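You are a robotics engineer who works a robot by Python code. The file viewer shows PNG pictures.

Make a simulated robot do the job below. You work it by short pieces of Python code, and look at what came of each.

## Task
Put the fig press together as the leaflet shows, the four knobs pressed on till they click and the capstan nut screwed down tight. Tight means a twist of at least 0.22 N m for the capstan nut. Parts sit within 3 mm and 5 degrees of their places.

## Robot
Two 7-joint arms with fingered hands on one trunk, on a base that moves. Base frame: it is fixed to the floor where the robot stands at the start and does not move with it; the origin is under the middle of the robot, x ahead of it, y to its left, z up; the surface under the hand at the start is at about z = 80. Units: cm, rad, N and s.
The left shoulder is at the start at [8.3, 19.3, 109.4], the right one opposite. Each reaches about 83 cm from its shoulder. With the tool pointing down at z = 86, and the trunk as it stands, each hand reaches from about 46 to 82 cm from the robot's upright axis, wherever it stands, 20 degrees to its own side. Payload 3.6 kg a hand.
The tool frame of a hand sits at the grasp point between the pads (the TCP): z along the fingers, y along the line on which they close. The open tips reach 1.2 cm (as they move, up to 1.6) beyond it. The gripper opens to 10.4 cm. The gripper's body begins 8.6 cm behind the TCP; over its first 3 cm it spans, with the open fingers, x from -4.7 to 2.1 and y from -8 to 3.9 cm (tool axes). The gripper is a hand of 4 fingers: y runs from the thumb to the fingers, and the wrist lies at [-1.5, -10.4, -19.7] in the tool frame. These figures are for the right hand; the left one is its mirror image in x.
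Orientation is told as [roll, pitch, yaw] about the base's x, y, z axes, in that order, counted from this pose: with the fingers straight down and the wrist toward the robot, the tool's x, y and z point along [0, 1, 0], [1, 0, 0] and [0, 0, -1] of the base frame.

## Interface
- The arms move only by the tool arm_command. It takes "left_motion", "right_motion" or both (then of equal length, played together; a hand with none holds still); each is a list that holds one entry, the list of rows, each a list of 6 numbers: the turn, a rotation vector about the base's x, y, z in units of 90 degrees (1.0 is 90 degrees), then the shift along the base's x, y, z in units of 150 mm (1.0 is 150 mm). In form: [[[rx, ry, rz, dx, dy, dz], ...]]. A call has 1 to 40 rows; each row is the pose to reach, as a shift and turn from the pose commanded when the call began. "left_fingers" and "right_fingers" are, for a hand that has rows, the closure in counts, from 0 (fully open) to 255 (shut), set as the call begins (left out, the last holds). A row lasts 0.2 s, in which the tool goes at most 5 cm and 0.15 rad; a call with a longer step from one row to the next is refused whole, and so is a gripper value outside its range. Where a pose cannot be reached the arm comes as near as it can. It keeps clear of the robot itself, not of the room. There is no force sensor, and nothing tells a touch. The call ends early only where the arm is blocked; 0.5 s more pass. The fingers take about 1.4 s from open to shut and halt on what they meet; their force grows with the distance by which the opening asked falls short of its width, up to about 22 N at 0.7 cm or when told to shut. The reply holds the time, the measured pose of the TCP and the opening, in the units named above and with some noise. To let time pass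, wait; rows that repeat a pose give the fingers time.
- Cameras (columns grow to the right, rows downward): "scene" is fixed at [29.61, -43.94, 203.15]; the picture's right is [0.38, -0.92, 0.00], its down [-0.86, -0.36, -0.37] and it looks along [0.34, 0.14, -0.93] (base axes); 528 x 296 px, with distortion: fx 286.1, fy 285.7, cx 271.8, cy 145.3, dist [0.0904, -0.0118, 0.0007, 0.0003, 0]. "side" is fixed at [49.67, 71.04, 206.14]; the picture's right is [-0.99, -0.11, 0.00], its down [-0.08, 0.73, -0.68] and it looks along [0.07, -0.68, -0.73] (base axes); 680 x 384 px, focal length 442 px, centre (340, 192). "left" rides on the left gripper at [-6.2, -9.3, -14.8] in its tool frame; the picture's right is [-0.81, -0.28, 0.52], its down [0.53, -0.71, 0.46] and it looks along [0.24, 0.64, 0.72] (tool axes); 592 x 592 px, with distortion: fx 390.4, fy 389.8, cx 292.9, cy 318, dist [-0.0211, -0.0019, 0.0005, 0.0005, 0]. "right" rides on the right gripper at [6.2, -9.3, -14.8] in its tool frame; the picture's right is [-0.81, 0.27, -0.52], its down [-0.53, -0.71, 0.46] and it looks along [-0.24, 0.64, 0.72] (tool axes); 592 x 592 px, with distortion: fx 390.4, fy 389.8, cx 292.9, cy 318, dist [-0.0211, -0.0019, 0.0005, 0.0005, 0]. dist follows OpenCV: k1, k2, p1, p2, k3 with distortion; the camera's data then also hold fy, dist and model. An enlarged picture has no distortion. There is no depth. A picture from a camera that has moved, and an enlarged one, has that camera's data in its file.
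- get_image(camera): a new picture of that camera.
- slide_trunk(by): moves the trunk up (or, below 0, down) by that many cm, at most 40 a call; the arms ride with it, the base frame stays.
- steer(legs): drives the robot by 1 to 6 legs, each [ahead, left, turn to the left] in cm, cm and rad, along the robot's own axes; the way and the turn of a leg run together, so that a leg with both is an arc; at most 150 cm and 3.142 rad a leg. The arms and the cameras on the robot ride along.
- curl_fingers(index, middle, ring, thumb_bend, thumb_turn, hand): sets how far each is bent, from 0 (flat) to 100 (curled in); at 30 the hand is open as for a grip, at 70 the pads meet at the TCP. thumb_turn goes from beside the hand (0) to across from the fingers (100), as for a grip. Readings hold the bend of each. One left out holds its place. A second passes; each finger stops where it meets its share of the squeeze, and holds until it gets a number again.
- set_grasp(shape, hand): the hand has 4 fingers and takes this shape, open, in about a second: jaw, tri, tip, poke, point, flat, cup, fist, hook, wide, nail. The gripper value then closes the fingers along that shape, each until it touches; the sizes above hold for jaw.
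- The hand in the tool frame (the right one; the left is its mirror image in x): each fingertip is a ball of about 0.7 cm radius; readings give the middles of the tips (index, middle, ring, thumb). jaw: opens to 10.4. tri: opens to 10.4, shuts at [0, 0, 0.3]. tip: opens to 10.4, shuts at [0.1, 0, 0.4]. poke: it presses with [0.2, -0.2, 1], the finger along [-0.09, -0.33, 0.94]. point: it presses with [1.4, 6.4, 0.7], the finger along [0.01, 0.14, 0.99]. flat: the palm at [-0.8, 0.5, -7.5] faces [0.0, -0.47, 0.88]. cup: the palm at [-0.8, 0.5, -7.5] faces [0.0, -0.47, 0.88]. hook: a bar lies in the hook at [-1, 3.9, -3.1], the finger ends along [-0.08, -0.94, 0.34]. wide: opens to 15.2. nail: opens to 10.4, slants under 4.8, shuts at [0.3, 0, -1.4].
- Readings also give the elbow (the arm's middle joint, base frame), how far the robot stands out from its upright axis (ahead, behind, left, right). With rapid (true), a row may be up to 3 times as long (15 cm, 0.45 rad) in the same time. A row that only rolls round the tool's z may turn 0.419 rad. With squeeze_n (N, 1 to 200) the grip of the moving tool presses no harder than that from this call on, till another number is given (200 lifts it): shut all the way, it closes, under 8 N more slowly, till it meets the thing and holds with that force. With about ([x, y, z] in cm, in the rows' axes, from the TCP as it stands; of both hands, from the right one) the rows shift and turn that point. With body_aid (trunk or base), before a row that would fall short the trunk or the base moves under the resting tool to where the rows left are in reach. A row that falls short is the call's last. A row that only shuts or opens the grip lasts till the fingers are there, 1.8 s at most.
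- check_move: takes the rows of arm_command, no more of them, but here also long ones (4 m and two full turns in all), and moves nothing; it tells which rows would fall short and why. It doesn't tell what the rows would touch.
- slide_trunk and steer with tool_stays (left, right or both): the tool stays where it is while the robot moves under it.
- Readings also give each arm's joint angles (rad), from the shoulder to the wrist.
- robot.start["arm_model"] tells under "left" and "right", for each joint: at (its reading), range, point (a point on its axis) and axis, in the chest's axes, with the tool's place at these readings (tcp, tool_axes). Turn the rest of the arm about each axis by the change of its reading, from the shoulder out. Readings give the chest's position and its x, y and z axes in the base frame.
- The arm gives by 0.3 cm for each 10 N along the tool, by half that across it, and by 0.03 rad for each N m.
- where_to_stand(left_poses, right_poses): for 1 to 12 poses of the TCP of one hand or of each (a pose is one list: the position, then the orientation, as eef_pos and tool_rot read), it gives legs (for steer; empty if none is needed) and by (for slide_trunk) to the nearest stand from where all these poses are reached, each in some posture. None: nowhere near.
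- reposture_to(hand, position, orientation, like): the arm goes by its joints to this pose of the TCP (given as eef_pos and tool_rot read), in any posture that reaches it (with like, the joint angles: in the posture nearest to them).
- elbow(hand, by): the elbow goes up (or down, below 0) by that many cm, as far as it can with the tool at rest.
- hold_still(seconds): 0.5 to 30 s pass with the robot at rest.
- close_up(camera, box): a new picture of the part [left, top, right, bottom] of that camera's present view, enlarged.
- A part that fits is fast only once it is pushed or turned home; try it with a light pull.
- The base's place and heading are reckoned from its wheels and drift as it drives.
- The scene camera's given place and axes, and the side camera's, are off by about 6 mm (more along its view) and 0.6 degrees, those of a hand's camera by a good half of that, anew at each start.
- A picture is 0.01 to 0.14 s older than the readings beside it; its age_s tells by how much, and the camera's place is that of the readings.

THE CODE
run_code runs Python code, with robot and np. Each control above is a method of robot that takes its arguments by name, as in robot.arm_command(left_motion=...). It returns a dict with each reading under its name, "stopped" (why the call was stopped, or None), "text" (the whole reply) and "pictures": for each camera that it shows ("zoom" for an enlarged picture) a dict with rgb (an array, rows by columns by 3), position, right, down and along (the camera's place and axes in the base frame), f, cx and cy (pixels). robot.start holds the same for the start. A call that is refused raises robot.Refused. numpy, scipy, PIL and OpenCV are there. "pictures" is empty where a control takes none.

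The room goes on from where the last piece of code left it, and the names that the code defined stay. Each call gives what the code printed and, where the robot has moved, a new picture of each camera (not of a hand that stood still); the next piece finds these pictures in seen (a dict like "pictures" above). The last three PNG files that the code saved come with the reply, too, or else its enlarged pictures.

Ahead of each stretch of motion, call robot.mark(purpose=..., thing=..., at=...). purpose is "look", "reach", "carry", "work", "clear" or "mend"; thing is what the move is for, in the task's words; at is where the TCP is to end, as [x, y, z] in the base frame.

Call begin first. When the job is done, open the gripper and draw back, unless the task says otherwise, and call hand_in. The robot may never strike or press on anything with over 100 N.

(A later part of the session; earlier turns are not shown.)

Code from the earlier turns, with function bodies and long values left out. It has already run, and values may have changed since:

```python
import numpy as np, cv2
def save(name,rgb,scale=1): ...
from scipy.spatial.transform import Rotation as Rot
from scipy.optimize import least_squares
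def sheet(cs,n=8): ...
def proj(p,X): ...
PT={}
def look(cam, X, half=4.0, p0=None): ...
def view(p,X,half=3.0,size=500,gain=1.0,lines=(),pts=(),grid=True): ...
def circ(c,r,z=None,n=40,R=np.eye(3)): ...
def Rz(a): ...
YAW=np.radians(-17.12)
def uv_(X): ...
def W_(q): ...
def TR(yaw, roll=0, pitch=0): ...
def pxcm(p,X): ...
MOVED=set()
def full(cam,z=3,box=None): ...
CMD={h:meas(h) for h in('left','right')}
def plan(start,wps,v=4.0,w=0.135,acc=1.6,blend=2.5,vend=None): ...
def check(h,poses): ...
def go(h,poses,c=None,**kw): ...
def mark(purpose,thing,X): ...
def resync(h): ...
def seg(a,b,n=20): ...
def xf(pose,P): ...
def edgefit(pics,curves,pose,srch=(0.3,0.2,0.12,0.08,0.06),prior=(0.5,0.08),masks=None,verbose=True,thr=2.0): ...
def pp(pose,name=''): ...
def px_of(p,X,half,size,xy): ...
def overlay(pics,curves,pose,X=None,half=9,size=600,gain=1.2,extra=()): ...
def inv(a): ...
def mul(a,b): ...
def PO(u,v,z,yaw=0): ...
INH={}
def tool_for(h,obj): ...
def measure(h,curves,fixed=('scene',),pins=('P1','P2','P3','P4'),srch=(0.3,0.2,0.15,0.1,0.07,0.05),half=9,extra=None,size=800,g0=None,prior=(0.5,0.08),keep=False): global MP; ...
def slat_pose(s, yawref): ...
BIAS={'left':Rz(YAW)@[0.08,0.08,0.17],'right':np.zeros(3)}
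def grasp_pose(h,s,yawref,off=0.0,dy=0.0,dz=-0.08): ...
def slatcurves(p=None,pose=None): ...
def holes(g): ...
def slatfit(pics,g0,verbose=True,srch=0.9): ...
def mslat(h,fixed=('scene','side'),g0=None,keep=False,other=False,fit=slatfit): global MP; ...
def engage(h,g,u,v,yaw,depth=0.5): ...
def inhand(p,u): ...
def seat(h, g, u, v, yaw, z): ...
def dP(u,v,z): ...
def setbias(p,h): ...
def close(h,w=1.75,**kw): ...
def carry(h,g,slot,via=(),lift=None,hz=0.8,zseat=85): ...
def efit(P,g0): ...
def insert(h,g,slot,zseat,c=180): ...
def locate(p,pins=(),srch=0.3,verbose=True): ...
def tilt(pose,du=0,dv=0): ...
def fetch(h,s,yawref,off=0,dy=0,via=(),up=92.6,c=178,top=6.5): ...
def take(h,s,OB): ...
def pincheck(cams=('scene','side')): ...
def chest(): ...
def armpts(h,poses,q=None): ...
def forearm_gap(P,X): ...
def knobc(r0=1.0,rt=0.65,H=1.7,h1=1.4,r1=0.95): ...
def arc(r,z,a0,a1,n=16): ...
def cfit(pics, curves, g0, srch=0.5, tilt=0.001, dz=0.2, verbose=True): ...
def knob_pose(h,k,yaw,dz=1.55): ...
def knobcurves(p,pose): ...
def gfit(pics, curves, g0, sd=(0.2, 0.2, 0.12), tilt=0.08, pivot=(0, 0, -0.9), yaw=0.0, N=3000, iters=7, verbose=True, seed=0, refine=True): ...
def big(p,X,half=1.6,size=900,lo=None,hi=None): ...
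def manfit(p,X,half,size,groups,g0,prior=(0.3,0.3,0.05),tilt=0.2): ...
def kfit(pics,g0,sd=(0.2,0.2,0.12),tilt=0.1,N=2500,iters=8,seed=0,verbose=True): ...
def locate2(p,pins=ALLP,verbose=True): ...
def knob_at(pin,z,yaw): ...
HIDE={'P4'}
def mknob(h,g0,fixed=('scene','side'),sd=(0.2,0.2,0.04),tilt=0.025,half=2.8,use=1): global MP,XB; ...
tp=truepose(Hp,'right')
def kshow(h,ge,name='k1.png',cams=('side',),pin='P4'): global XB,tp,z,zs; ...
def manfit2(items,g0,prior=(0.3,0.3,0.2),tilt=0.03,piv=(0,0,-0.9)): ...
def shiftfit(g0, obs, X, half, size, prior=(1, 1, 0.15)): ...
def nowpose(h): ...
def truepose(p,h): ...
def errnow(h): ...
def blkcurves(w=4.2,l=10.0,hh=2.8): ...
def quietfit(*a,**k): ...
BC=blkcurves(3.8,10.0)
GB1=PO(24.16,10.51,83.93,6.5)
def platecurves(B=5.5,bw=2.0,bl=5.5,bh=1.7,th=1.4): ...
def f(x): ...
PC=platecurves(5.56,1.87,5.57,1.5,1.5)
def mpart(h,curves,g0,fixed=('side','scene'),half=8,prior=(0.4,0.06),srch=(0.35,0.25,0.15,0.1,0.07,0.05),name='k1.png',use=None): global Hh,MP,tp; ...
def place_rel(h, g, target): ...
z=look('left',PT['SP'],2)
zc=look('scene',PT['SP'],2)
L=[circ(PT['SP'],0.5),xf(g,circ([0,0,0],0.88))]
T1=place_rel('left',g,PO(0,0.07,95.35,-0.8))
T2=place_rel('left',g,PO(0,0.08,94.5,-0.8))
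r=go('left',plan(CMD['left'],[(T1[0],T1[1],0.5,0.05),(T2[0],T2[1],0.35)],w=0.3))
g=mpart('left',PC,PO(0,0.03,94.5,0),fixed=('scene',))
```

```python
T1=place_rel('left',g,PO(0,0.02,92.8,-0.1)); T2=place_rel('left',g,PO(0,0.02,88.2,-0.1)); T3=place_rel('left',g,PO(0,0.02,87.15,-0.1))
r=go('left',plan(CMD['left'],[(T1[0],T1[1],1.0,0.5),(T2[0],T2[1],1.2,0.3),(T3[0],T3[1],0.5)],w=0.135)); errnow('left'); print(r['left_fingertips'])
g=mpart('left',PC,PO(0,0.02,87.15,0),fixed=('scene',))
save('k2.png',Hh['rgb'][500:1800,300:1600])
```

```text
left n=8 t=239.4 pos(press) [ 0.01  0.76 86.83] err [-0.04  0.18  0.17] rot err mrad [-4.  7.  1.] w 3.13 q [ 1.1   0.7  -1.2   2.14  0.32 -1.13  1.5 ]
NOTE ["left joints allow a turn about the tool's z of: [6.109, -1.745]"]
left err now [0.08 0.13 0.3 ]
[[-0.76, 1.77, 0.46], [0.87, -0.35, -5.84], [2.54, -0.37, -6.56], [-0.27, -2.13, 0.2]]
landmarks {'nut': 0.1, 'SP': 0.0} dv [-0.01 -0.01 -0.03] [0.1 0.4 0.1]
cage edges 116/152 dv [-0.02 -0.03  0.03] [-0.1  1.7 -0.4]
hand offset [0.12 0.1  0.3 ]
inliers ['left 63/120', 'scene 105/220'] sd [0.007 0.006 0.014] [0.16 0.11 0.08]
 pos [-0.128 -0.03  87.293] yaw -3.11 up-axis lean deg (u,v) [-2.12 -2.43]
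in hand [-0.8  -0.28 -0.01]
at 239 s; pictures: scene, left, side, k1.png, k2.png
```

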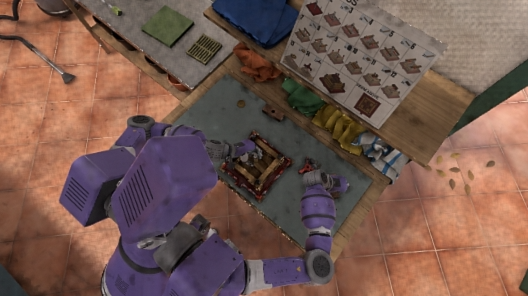

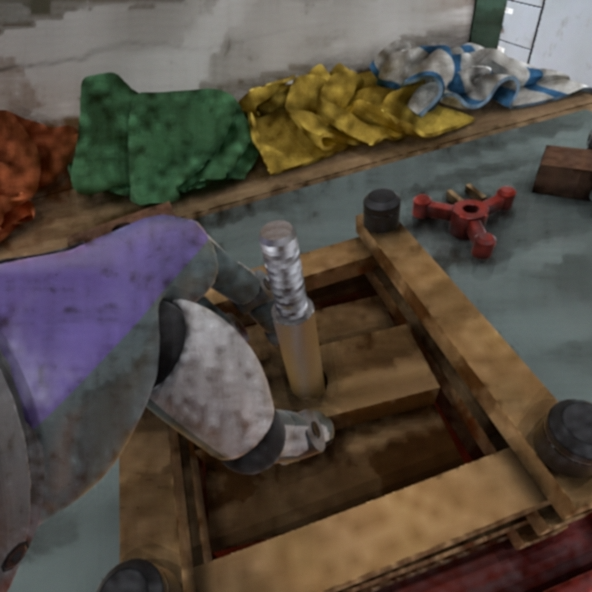

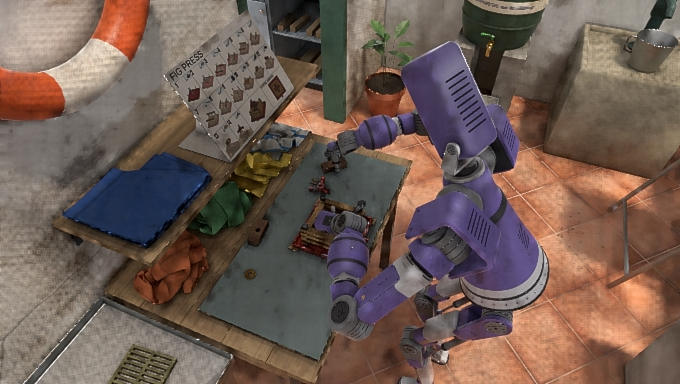

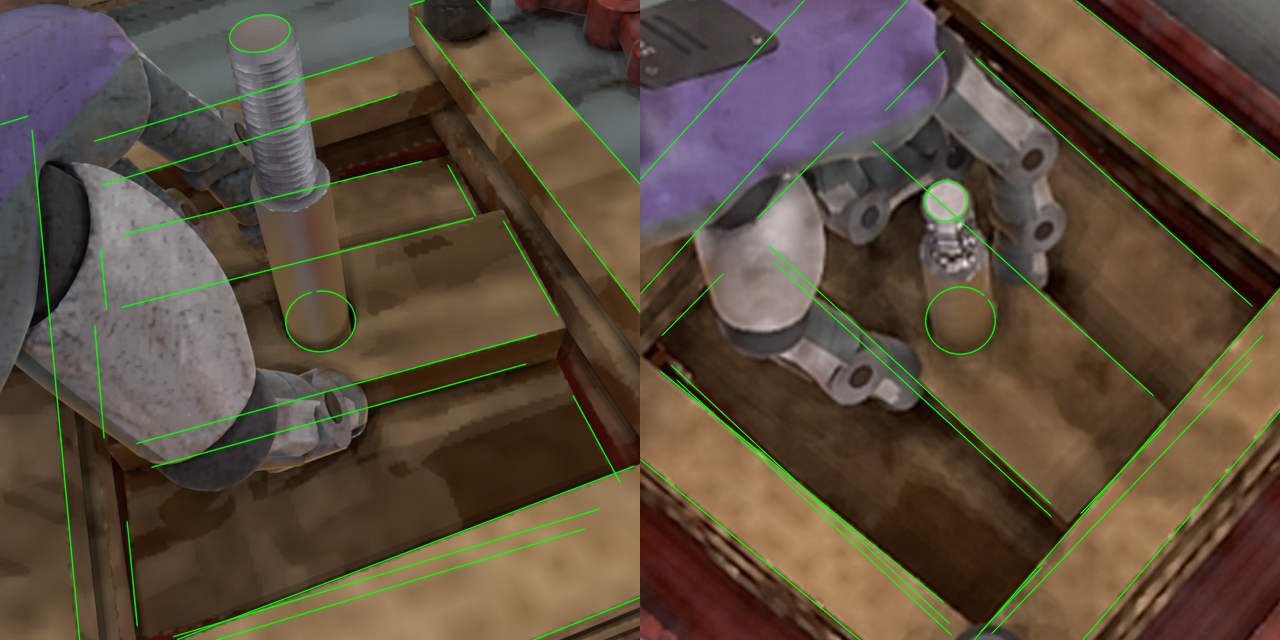

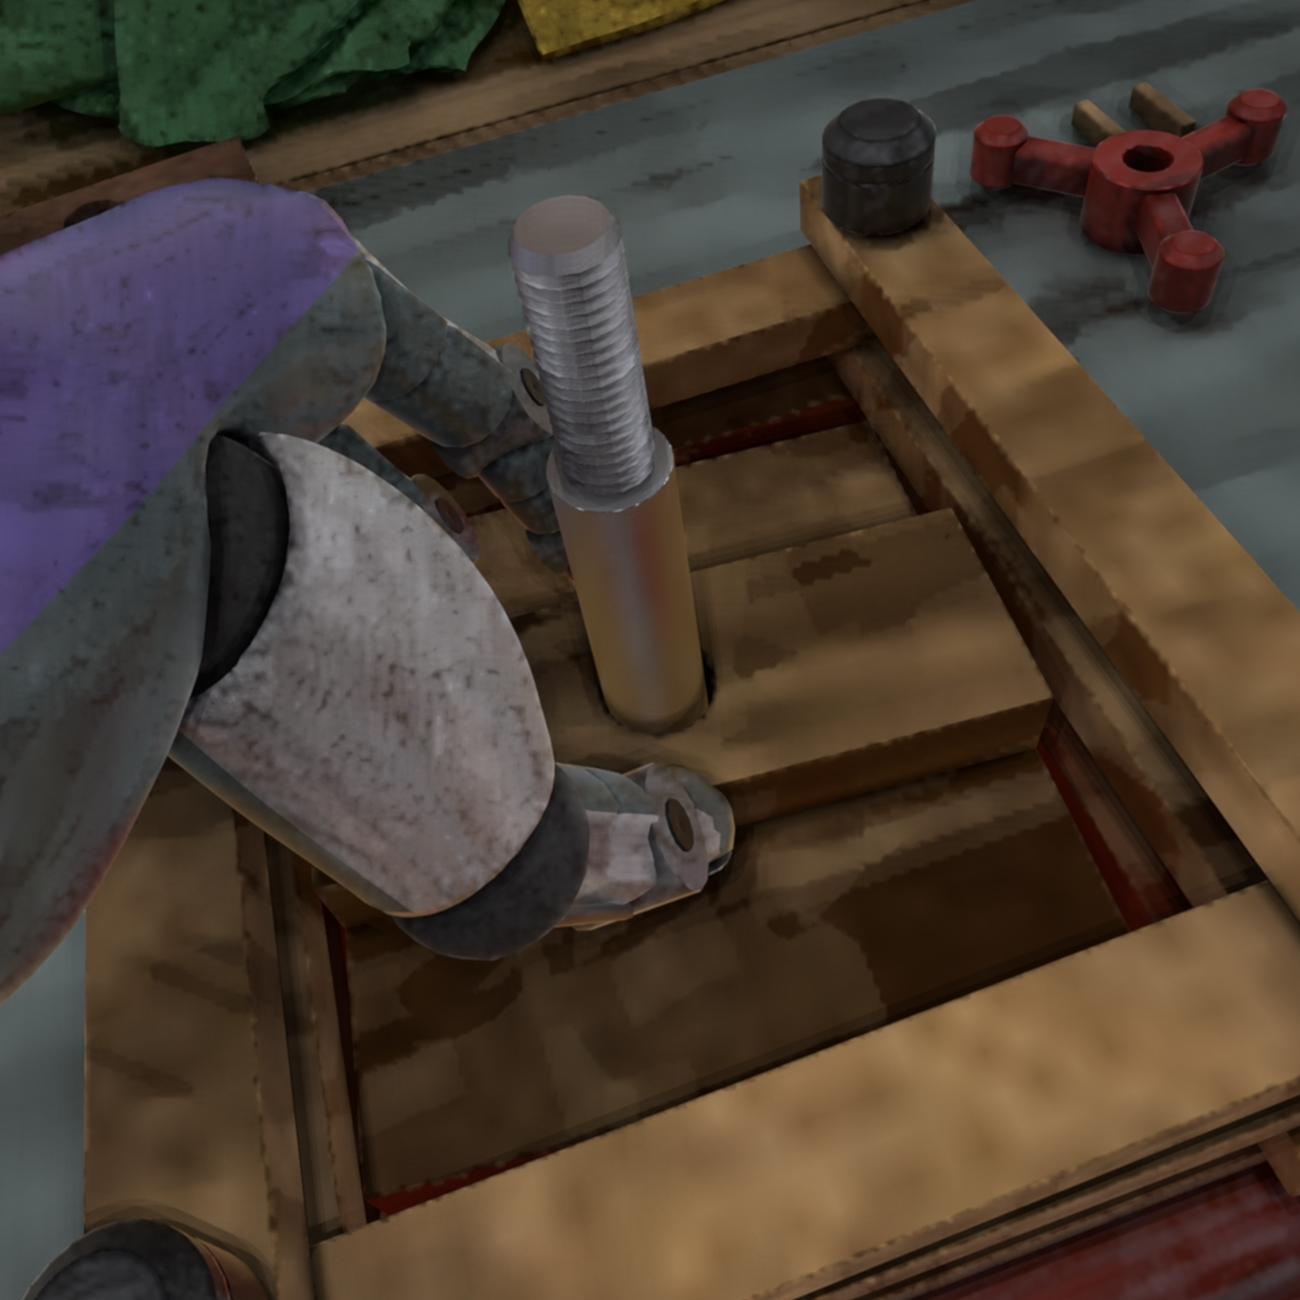

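```python
Hh=full('left'); locate2(Hh); zc=look('scene',W_([0,0,87]),7.5)
X=W_([0,-2,87]); 
save('k1.png',view(Hh,X,6,1300,1.7,grid=False))
save('k2.png',view(zc,X,6,1000,1.7,grid=False))
errnow('left')
```

```text
landmarks {'nut': 0.1, 'SP': 0.0} dv [-0.01 -0.01 -0.02] [0.1 0.4 0.1]
cage edges 126/152 dv [-0.02 -0.04  0.03] [-0.   1.6 -0.2]
left err now [0.08 0.13 0.3 ]
at 239 s; pictures: k1.png, k2.png
```

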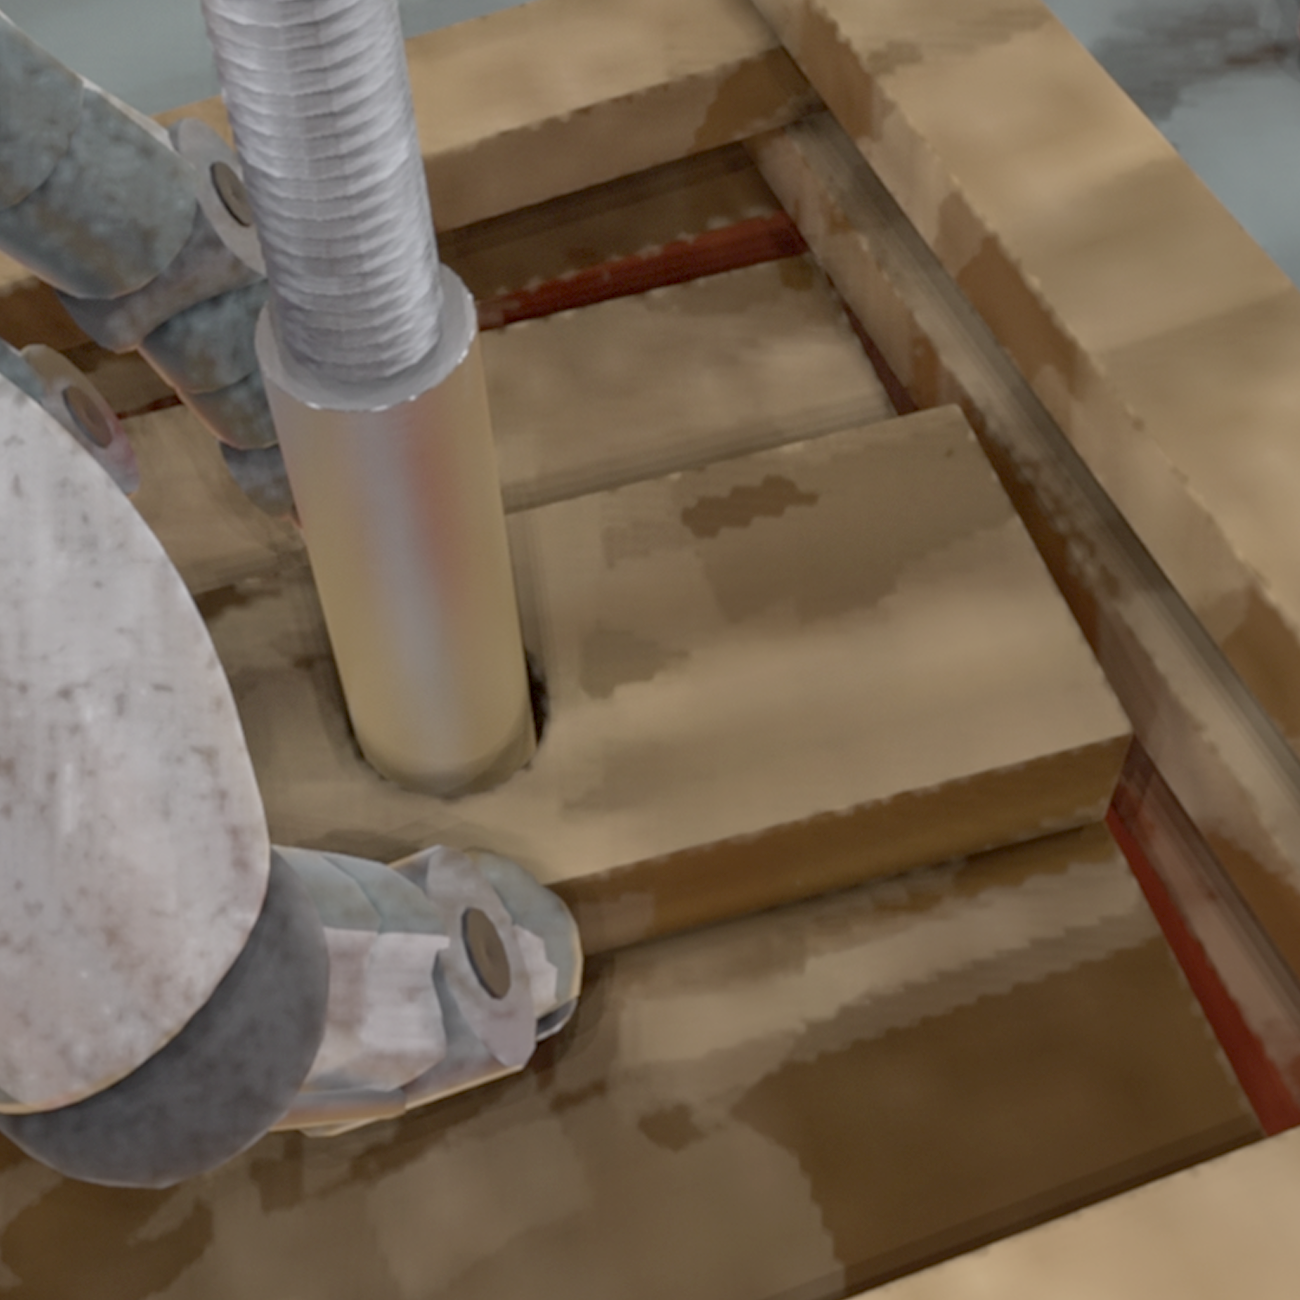

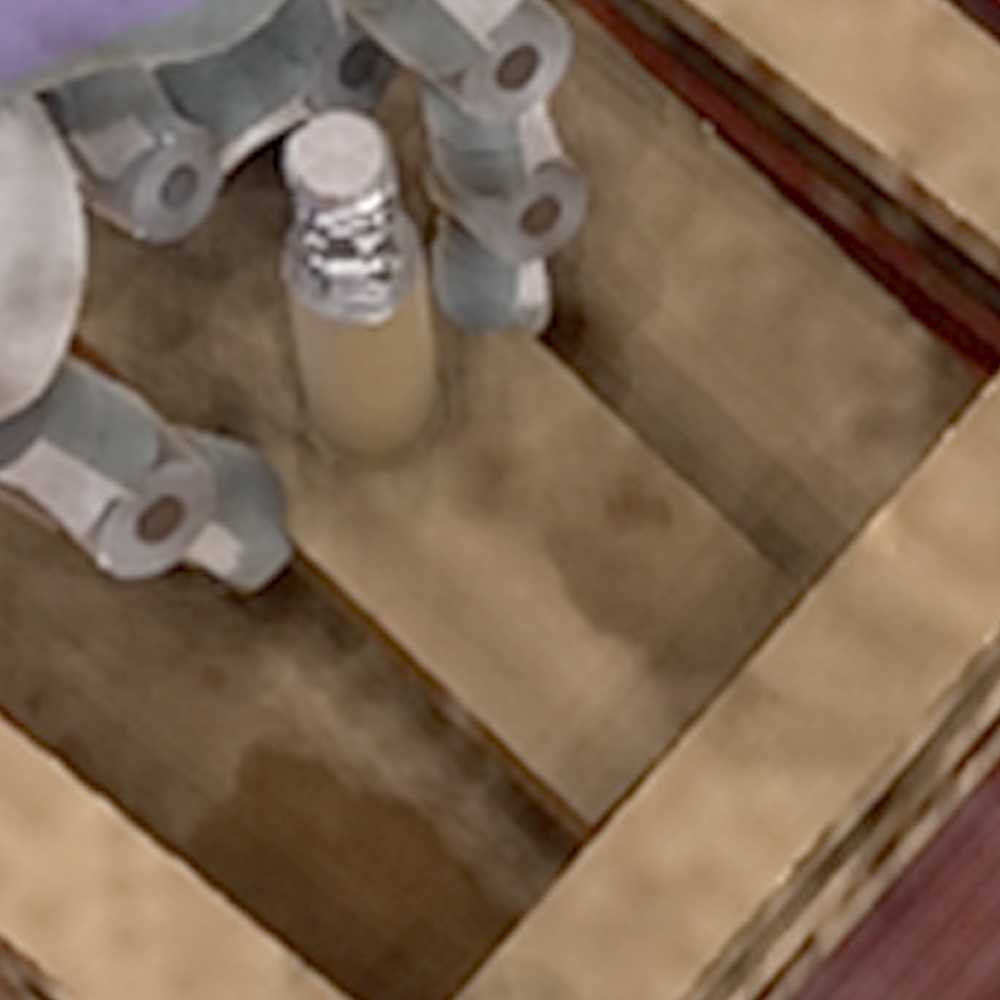

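```python
def linefit(items,g0,prior=(0.3,0.3,0.3),rot=(0.1,0.1,0.2),verbose=True):
    # items: (picture,X,half,size,sigma_cm,[(model polyline or point, [pixels])...])
    mk=lambda x:(g0[0]+x[:3],Rot.from_rotvec(x[3:]).as_matrix()@g0[1])
    def f(x):
        r=[]
        for p,X_,half,size,sg,gr in items:
            k=pxcm(p,X_)
            for M,pts in gr:
                M=np.array(M,float); U=proj(p,xf(mk(x),M))
                for a in pts:
                    q=np.array(px_of(p,X_,half,size,a))
                    if M.ndim==1: r+=list((U-q)/k/sg)
                    else:
                        A,B=U[:-1],U[1:]; d=B-A; t=np.clip(((q-A)*d).sum(1)/(d*d).sum(1),0,1); i=np.argmin(np.linalg.norm(A+t[:,None]*d-q,axis=1))
                        r.append(np.cross(np.r_[d[i],0],np.r_[q-A[i],0])[2]/np.linalg.norm(d[i])/k/sg)
        return np.r_[r,x[:3]/prior,x[3:]/rot]
    s=least_squares(f,np.zeros(6),loss='soft_l1',x_scale=[1,1,1,.2,.2,.2])
    if verbose: pp(mk(s.x)); print('res',s.fun.round(1))
    return mk(s.x)
B,bw,bl=5.56,1.87,5.57
Ln=lambda a,b:seg(a,b,12)
items=[(Hh,X,6,1300,0.02,[([bw,-bl,0],[(958,405)]),([-bw,-bl,0],[(1132,733)]),([-bw,-bl,-1.5],[(1105,820)]),(Ln([-bw,-bl,0],[-bw,bl,0]),[(550,884)]),(Ln([bw,-bl,0],[bw,bl,0]),[(507,514),(200,594)]),(Ln([B,-B,-1.5],[B,B,-1.5]),[(482,331),(120,418),(800,255)]),(Ln([-B,-B,-1.5],[B,-B,-1.5]),[(1265,1135),(897,412)]),(circ([0,0,0],0.9),[(546,700),(445,797),(358,750)])]),
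(zc,X,6,1000,0.04,[(Ln([-bw,-bl,0],[-bw,bl,0]),[(297,545),(585,828),(80,337)]),(Ln([bw,-bl,0],[bw,bl,0]),[(540,340),(795,590)]),(Ln([B,-B,-1.5],[B,B,-1.5]),[(715,132),(975,385)])])]
g=linefit(items,PO(0,0,87.15,-3))
g_=linefit(items,PO(0,0,87.15,-3),rot=(0.005,0.005,0.2))
```

```text
pos [-0.095 -0.018 87.333] yaw -5.04 up-axis lean deg (u,v) [-1.46 -0.52]
res [-0.   1.1  0.4  0.3 -0.1 -1.2 -0.9  1.7 -0.4 -0.1 -0.1 -0.3 -0.  -0.2 -0.3 -0.3 -0.7 -0.4 -1.1 -1.   1.9  0.6  1.1 -0.5 -0.3  0.   0.6  0.  -0.3 -0.2]
 pos [-0.093 -0.012 87.338] yaw -5.13 up-axis lean deg (u,v) [-1.3  -0.39]
res [ 0.   0.9  0.3  0.1  0.1 -1.2 -1.3  1.6 -0.5  0.1  0.2 -0.1 -0.1 -0.4  0.1 -0.2 -1.  -0.5 -1.  -1.2  1.9  0.7  1.2 -0.3 -0.3  0.1  0.6  0.1 -4.8 -0.2]
at 239 s; pictures: none, as the robot has not moved
```

```python
T1=place_rel('left',g,PO(-0.02,0.0,87.5,-1.0)); T2=place_rel('left',g,PO(-0.02,0.0,87.45,0.3)); T3=place_rel('left',g,PO(-0.02,0.0,87.15,0.3))
mark('carry','press plate',T3[0])
r=go('left',plan(CMD['left'],[(T1[0],T1[1],0.5,0.2),(T2[0],T2[1],0.5,0.1),(T3[0],T3[1],0.3)],w=0.3)); errnow('left'); print(r['left_fingertips'])
def pcvis(p,pose):
    out=[seg([s*bw,-1.5,0],[s*bw,-bl+.3,0],24) for s in(1,-1)]
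    if p['cam']=='left': out+=[seg([bw-.2,-bl,0],[-bw+.2,-bl,0],14),seg([B,-1,-1.5],[B,-B+.4,-1.5],16),seg([-bw,-1.5,-1.5],[-bw,-bl+.3,-1.5],12),seg([-bw-.3,-B,-1.5],[-B+1.2,-B,-1.5],10),arc(0.9,0,np.pi*0.7,np.pi*1.5,14)]
    return out
g=mpart('left',pcvis,PO(0,0,87.15,0),fixed=('scene',),half=7,prior=(0.2,0.04))
```

```text
left n=4 t=240.7 pos(press) [-0.03  0.58 87.  ] err [-0.09 -0.02  0.54] rot err mrad [-4. -0.  0.] w 2.69 q [ 1.08  0.67 -1.18  2.15  0.27 -1.22  1.57]
NOTE ["left joints allow a turn about the tool's z of: [6.109, -1.745]"]
left err now [-0.04  0.07  0.44]
[[-0.52, 1.85, 0.41], [0.87, -0.35, -5.84], [2.54, -0.37, -6.56], [-0.1, -2.05, 0.19]]
landmarks {'blk1': 0.3, 'nut': 0.1, 'SP': 0.1} dv [-0.01 -0.05  0.01] [-0.7  1.1 -0.9]
cage edges 121/153 dv [ 0.08 -0.03  0.02] [ 1.9 -0.5 -0.5]
hand offset [ 0.01 -0.01  0.45]
inliers ['left 68/113', 'scene 40/48'] sd [0.02  0.014 0.043] [0.46 0.18 0.25]
 pos [-0.005  0.029 87.278] yaw -1.36 up-axis lean deg (u,v) [ 0.14 -0.25]
in hand [-0.66 -0.12 -0.09]
at 241 s; pictures: scene, left, side, k1.png
```

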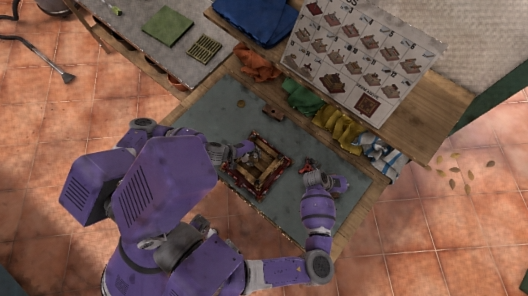

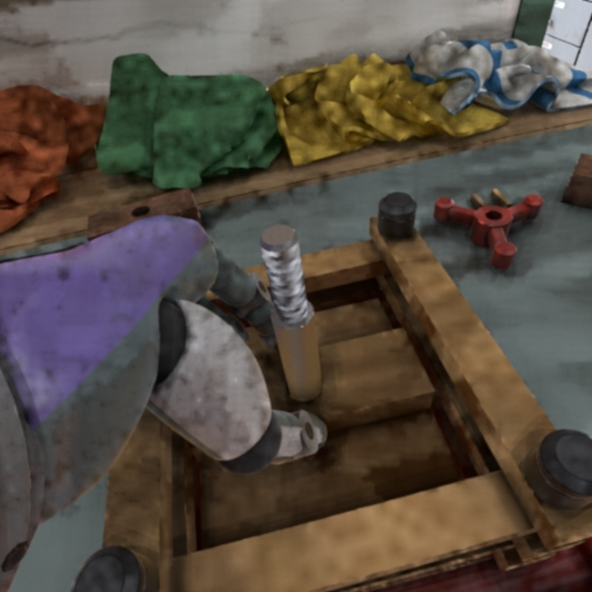

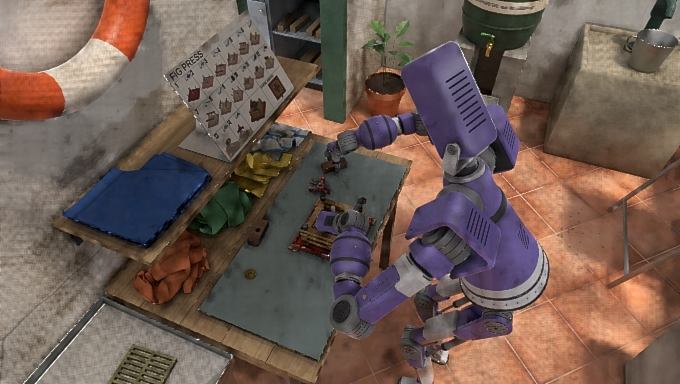

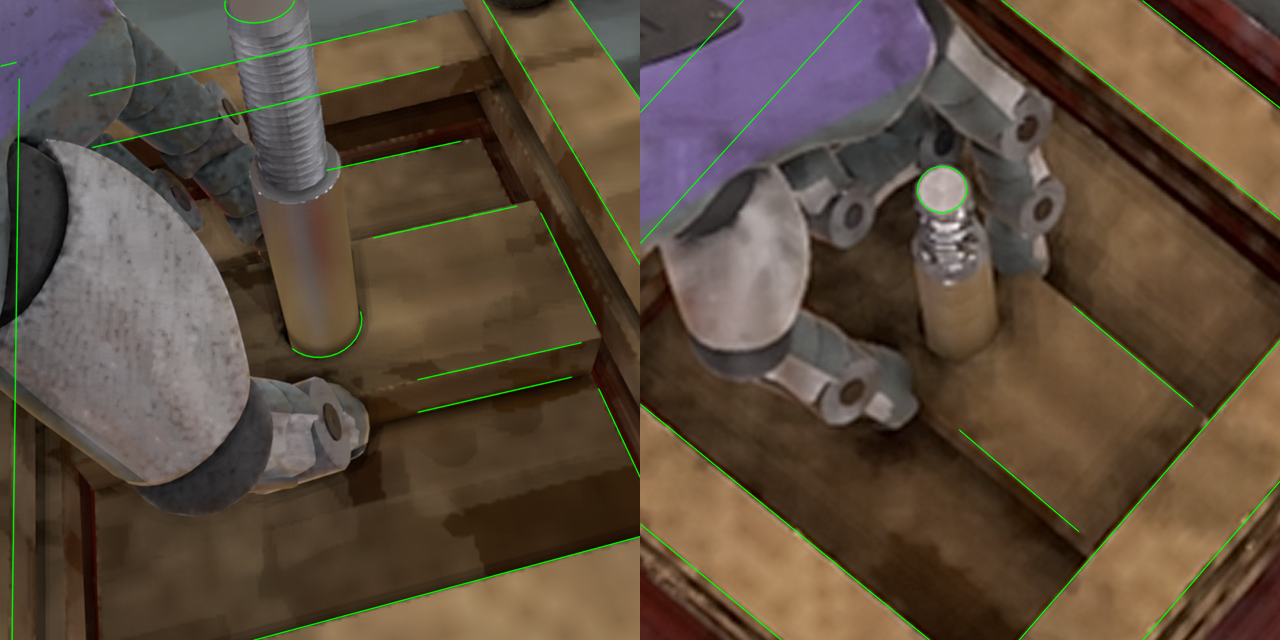

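```python
ZB=87.27
p0,R=CMD['left']
mark('clear','press plate',p0+dP(0,3,7))
r=go('left',[(p0+dP(0,0,0.15),R),(p0+dP(0,0,0.3),R)],c=140); print(r['left_fingertips'])
Rb=TR(6.5); Xb1=GB1[0]-[0,0,0.6]
p0,R=CMD['left']
Pl=plan(CMD['left'],[(p0+dP(0,0.3,3.0),R,2.0,1.5),(p0+dP(0,3.5,8.5),R,3,2.0),(W_([9,9,96.5]),TR(4,-12),3.5,3),(Xb1+dP(-4,0,9),Rb,3.5)],acc=1.6)
print(len(Pl),check('left',Pl)[:30])
mark('reach','dark block',Xb1)
r=go('left',Pl)
r=robot.set_grasp(shape='tri',hand='left'); LAST=r; print(r['left_fingertips'])
errnow('left')
Hl=full('left'); locate2(Hl); tpl=truepose(Hl,'left'); print('hand offset',((tpl[0]-CMD['left'][0])@Rz(YAW)).round(2))
g=edgefit([Hl],BC,GB1,srch=(0.3,0.2,0.12,0.08,0.06),prior=(0.3,0.01)); pp(g)
Ps=[look('scene',W_([0,0,87]),9),look('side',W_([0,0,87]),9)]
def pcvis2(p,pose): return [seg([s*bw,t*1.2,0],[s*bw,t*4.5,0],14) for s in(1,-1) for t in(1,-1)]
gpl=edgefit(Ps,pcvis2,PO(0,0,ZB,-1.4),srch=(0.2,0.12,0.08),prior=(0.05,0.03)); pp(gpl)
save('k1.png',sheet(overlay([Hl],BC,g,half=7,size=640)+overlay(Ps,pcvis2,gpl,half=9,size=640),3))
```

```text
left n=2 t=241.5 pos(press) [ 0.15  0.67 86.93] err [0.09 0.07 0.17] rot err mrad [-0.  0. -1.] w 3.52 q [ 1.08  0.67 -1.18  2.15  0.28 -1.22  1.57]
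NOTE ["left joints allow a turn about the tool's z of: [6.109, -1.745]"]
[[-0.44, 2.18, 0.37], [0.87, -0.35, -5.84], [2.5, -0.52, -6.63], [0.02, -2.51, 0.25]]
12 every row is in reach
left fin
left n=12 t=244.6 pos(press) [20.01 10.75 92.47] err [-0.15  0.24  0.14] rot err mrad [ 0. -3. -1.] w 4.67 q [ 1.55  0.46 -1.18  1.41  0.62 -1.32  1.  ]
NOTE ["left joints allow a turn about the tool's z of: [1.571, -1.396]"]
[[-0.69, 5.61, 0.34], [0.89, 5.44, 0.36], [2.46, -0.71, -5.56], [0.0, -5.95, 0.22]]
left err now [-0.23  0.05  0.09]
landmarks {'blk1': 0.2, 'wash': 0.1} dv [-0.03 -0.09  0.06] [ 1.3 -0.2 -0.3]
cage edges 0/0 dv [-0.03 -0.09  0.07] [ 1.  -0.2 -0.3]
hand offset [-0.09  0.05  0.11]
inliers ['left 101/130'] sd [0.018 0.007 0.031] [0.27 0.14 0.15]
 pos [24.059 10.436 84.087] yaw 6.19 up-axis lean deg (u,v) [1.25 0.5 ]
inliers ['scene 51/55', 'side 45/54'] sd [0.018 0.048 0.046] [1.38 0.74 0.36]
 pos [ 0.002  0.    87.296] yaw 1.70 up-axis lean deg (u,v) [-2.28  0.41]
at 246 s; pictures: scene, left, side, k1.png
```

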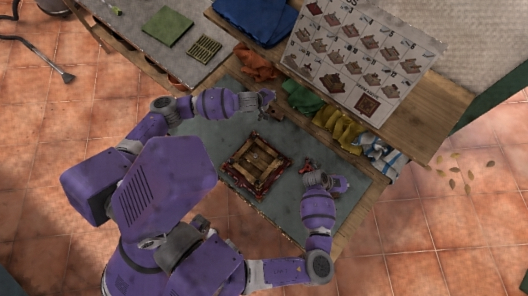

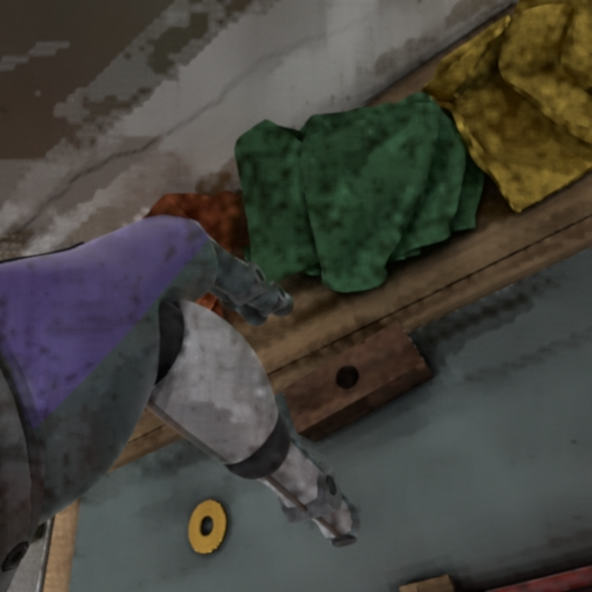

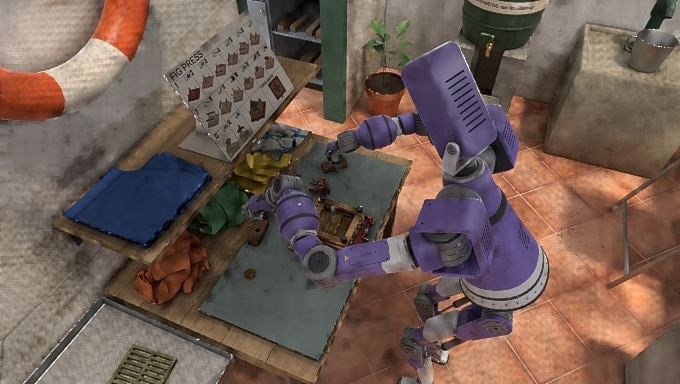

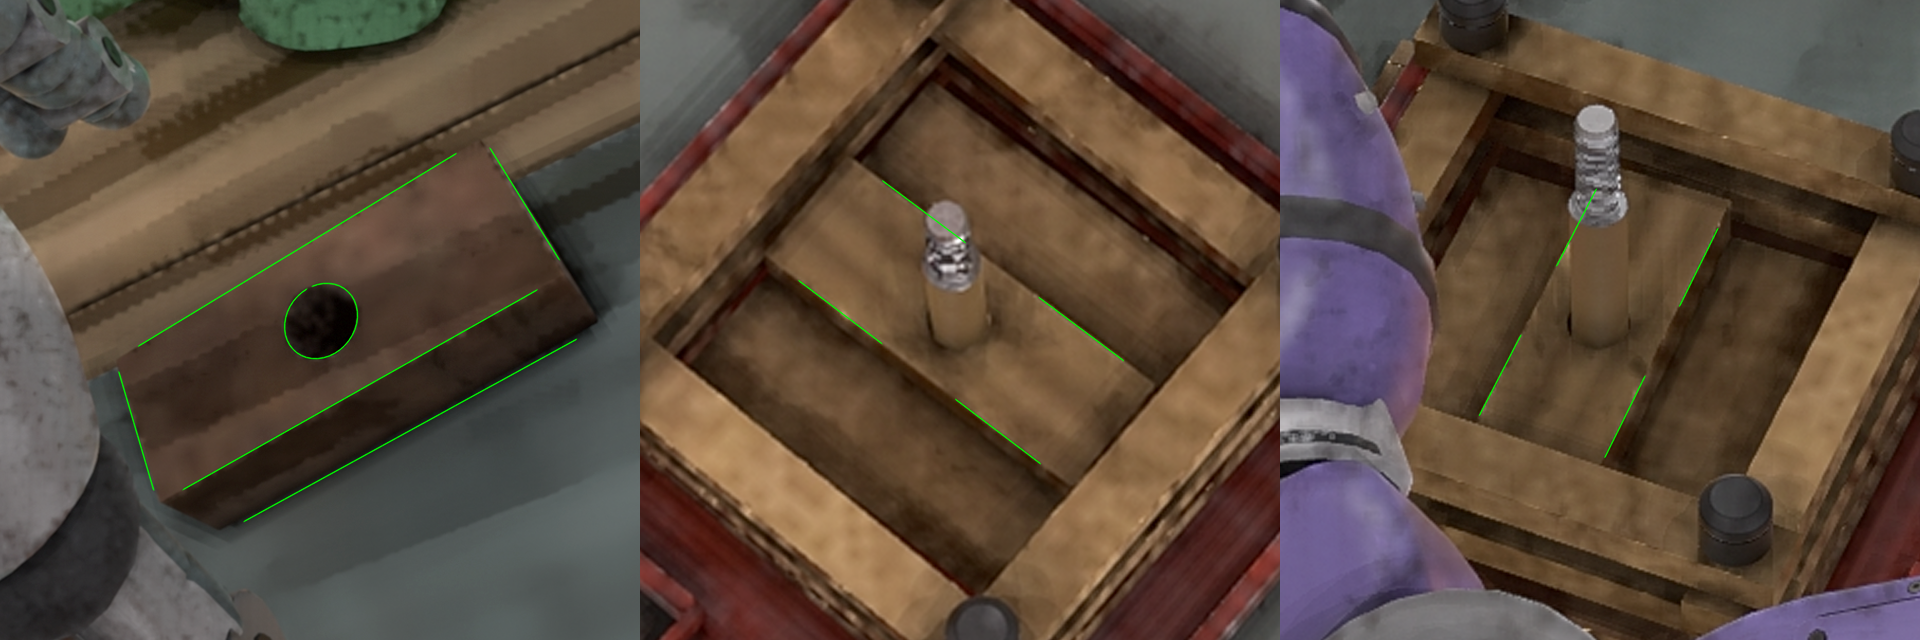

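```python
BIAS['left']=dP(-0.03,0.08,0.15)
Xb=Xb1-BIAS['left']
mark('reach','dark block',Xb)
r=go('left',plan(CMD['left'],[(Xb+dP(-0.2,0,3.2),Rb,2.2,1.2),(Xb,Rb,1.2)]),c=130); errnow('left')
r=close('left',w=3.8); errnow('left')
MOVED.add('blk1')
g=mpart('left',BC,GB1,fixed=('side',),half=7,prior=(0.3,0.02),use=[0])
```

```text
left n=7 t=247.8 pos(press) [24.04 10.45 83.34] err [-0.15  0.02  0.16] rot err mrad [ 1. -5.  1.] w 5.04 q [ 1.49  0.29 -1.23  0.98  0.57 -1.01  0.92]
NOTE ["left joints allow a turn about the tool's z of: [0.873, -0.698]"]
left err now [-0.05  0.08  0.06]
left n=1 t=249.3 pos(press) [24.04 10.47 83.3 ] err [-0.15  0.04  0.12] rot err mrad [-1. -5.  1.] w 3.11 q [ 1.49  0.29 -1.23  0.98  0.57 -1.01  0.92]
NOTE ["left joints allow a turn about the tool's z of: [0.873, -0.698]"]
[[-0.8, 2.31, 0.41], [0.72, 2.24, 0.41], [2.47, -0.64, -6.13], [0.03, -2.33, 0.28]]
left err now [-0.06  0.09  0.02]
cage edges 0/0 dv [0. 0. 0.] [0. 0. 0.]
hand offset [-0.06  0.09  0.02]
inliers ['left 87/119'] sd [0.012 0.006 0.017] [0.17 0.19 0.13]
 pos [24.158 10.594 83.839] yaw 7.01 up-axis lean deg (u,v) [-0.26 -0.04]
in hand [ 0.07  0.03 -0.64]
at 249 s; pictures: scene, left, side, k1.png
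```

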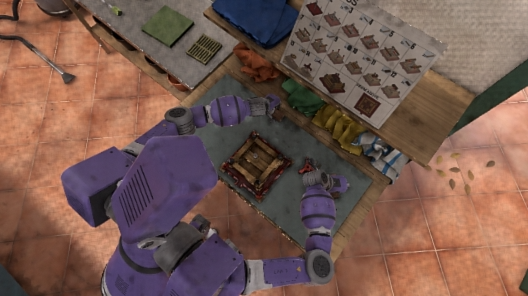

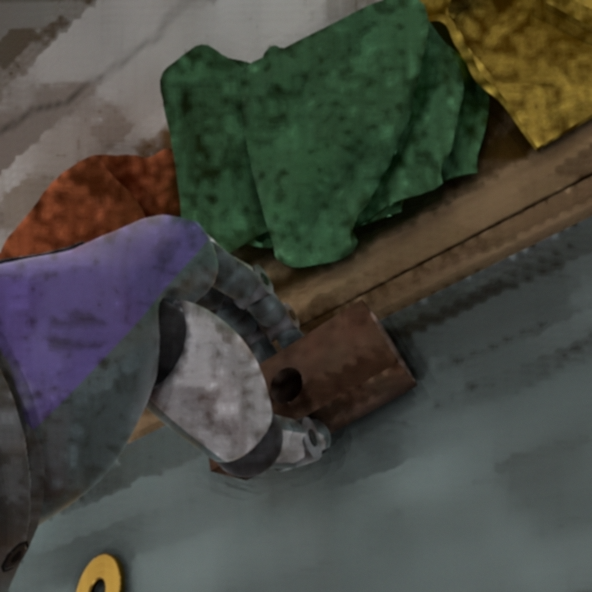

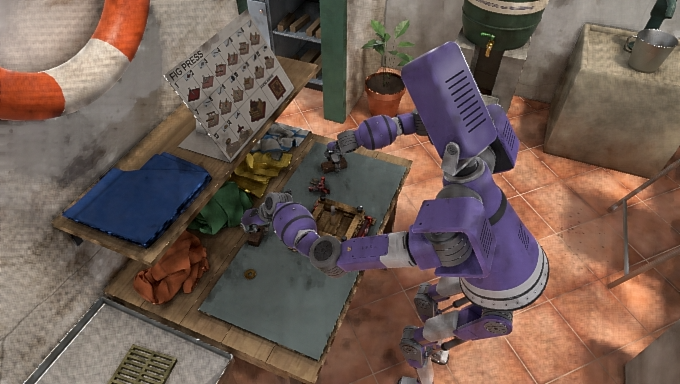

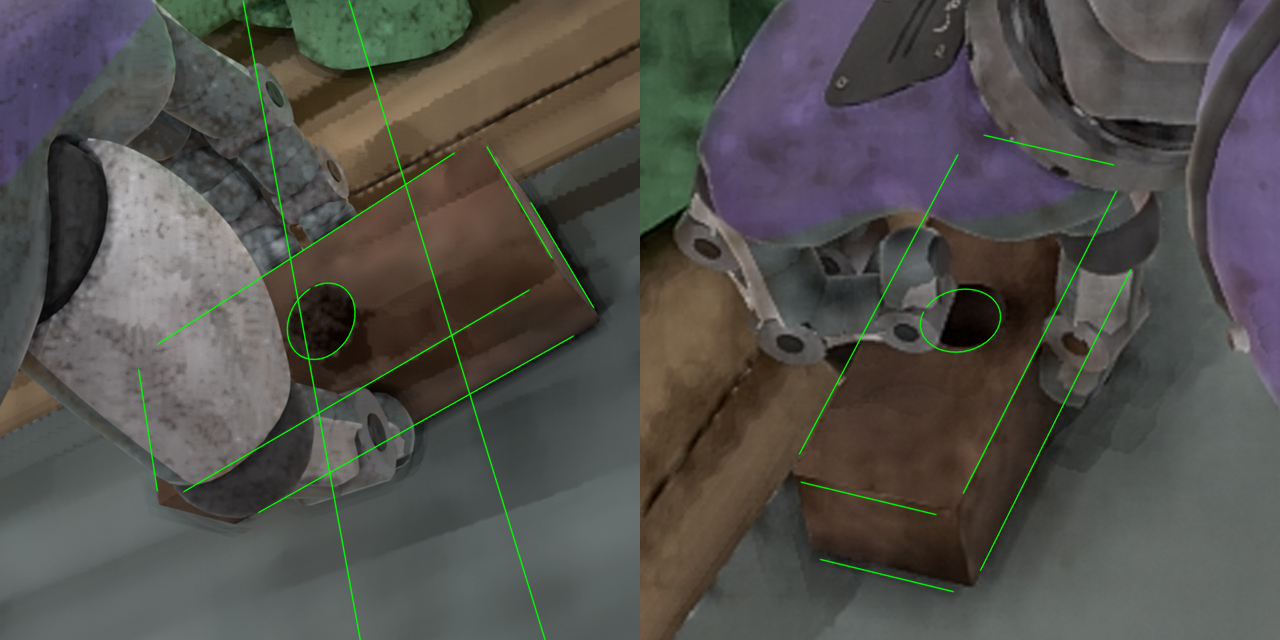

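```python
INH['left']=mul(inv(tp),g)
BIAS['left']=dP(0.0,0.1,0.15)
T=tool_for('left',PO(0,0.02,99.6,-89.5)); T=(T[0]-BIAS['left'],T[1])
p0,R=CMD['left']
Pl=plan(CMD['left'],[(p0+dP(-0.6,0,6.5),R,2.2,3),(W_([11,7,100.5]),TR(-45),3.3,6),(T[0]+dP(0.5,0.3,1.4),T[1],3.0,1.2),(T[0],T[1],1)],acc=1.4,w=0.14*4/3.3)
print(len(Pl),check('left',Pl+[(T[0]-[0,0,9.6],T[1])])[:30])
mark('carry','dark block',T[0])
r=go('left',Pl); errnow('left'); print(r['left_fingertips'])
g=mpart('left',BC,None,half=7)
print('bottom of hole',uv_(xf(g,[0,0,-2.8])).round(2))
```

```text
18 every row is in reach
left fin
left n=18 t=253.3 pos(press) [-0.07 -0.08 99.07] err [ 0.   -0.03  0.26] rot err mrad [-2.  7.  1.] w 3.06 q [ 1.58  0.59 -1.13  1.84  1.56 -1.26 -0.44]
NOTE ["left joints allow a turn about the tool's z of: [2.793, -3.665]"]
left err now [ 0.11 -0.    0.13]
[[-0.8, 2.31, 0.41], [0.72, 2.24, 0.41], [2.49, -0.58, -6.48], [0.03, -2.33, 0.28]]
landmarks {'SP': 0.3} dv [ 0.26 -0.13  0.01] [ 1.1  2.1 -0.6]
cage edges 78/111 dv [ 0.41 -0.02  0.2 ] [ 0.9 -0.4 -7.2]
hand offset [-0.21 -0.04 -0.22]
inliers ['left 46/98', 'side 55/105', 'scene 51/109'] sd [0.005 0.007 0.01 ] [0.18 0.15 0.11]
 pos [-0.326  0.062 99.555] yaw -89.53 up-axis lean deg (u,v) [ 0.56 -0.75]
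in hand [-0.05 -0.15 -0.96]
bottom of hole [-0.35  0.1  96.76]
at 253 s; pictures: scene, left, side, k1.png
```

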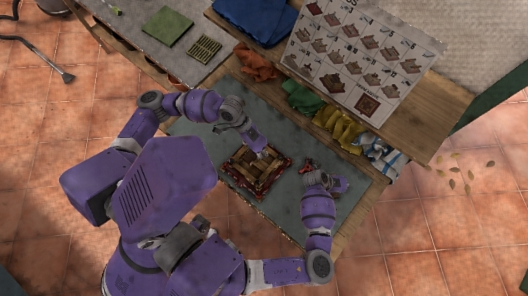

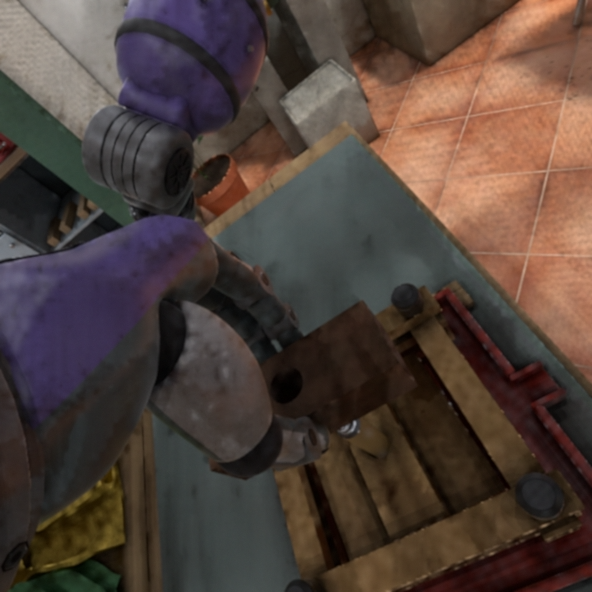

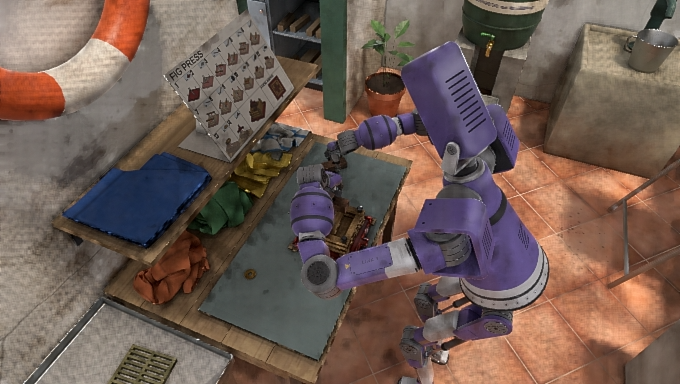

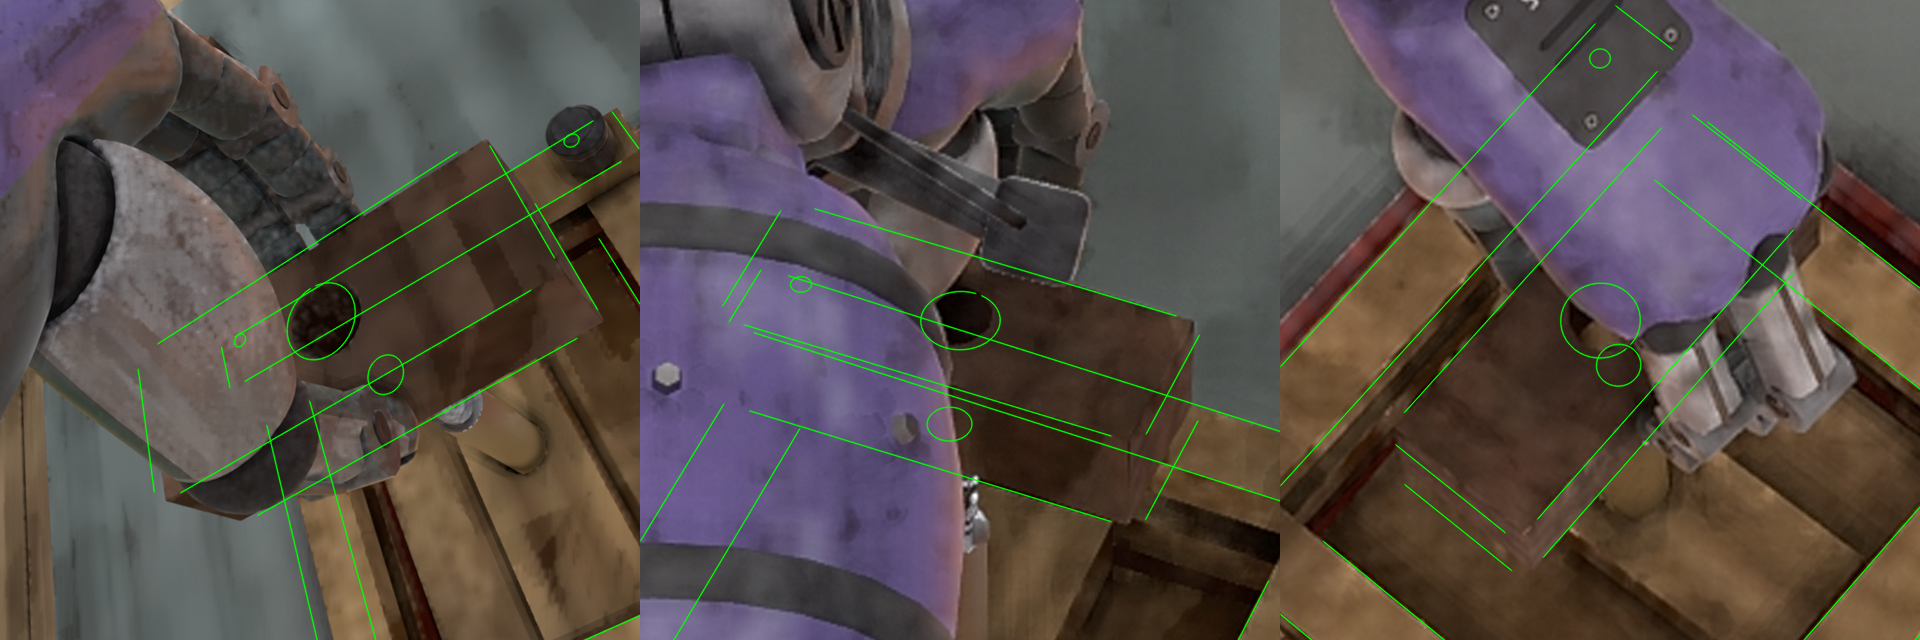

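```python
HIDE.add('SP')
g=mpart('left',BC,None,half=7,srch=(0.2,0.15,0.1,0.07,0.05),prior=(0.2,0.03))
print('bottom of hole',uv_(xf(g,[0,0,-2.8])).round(2))
```

```text
cage edges 148/164 dv [ 0.09 -0.41  0.09] [-14.1   0.5   4.7]
hand offset [-0.03 -0.11  0.13]
inliers ['left 67/107', 'side 44/112', 'scene 55/110'] sd [0.005 0.007 0.01 ] [0.18 0.21 0.13]
 pos [-0.097 -0.189 99.55 ] yaw -88.99 up-axis lean deg (u,v) [-1.91 -0.41]
in hand [-0.    0.03 -0.61]
bottom of hole [-0.   -0.17 96.75]
at 253 s; pictures: k1.png
```

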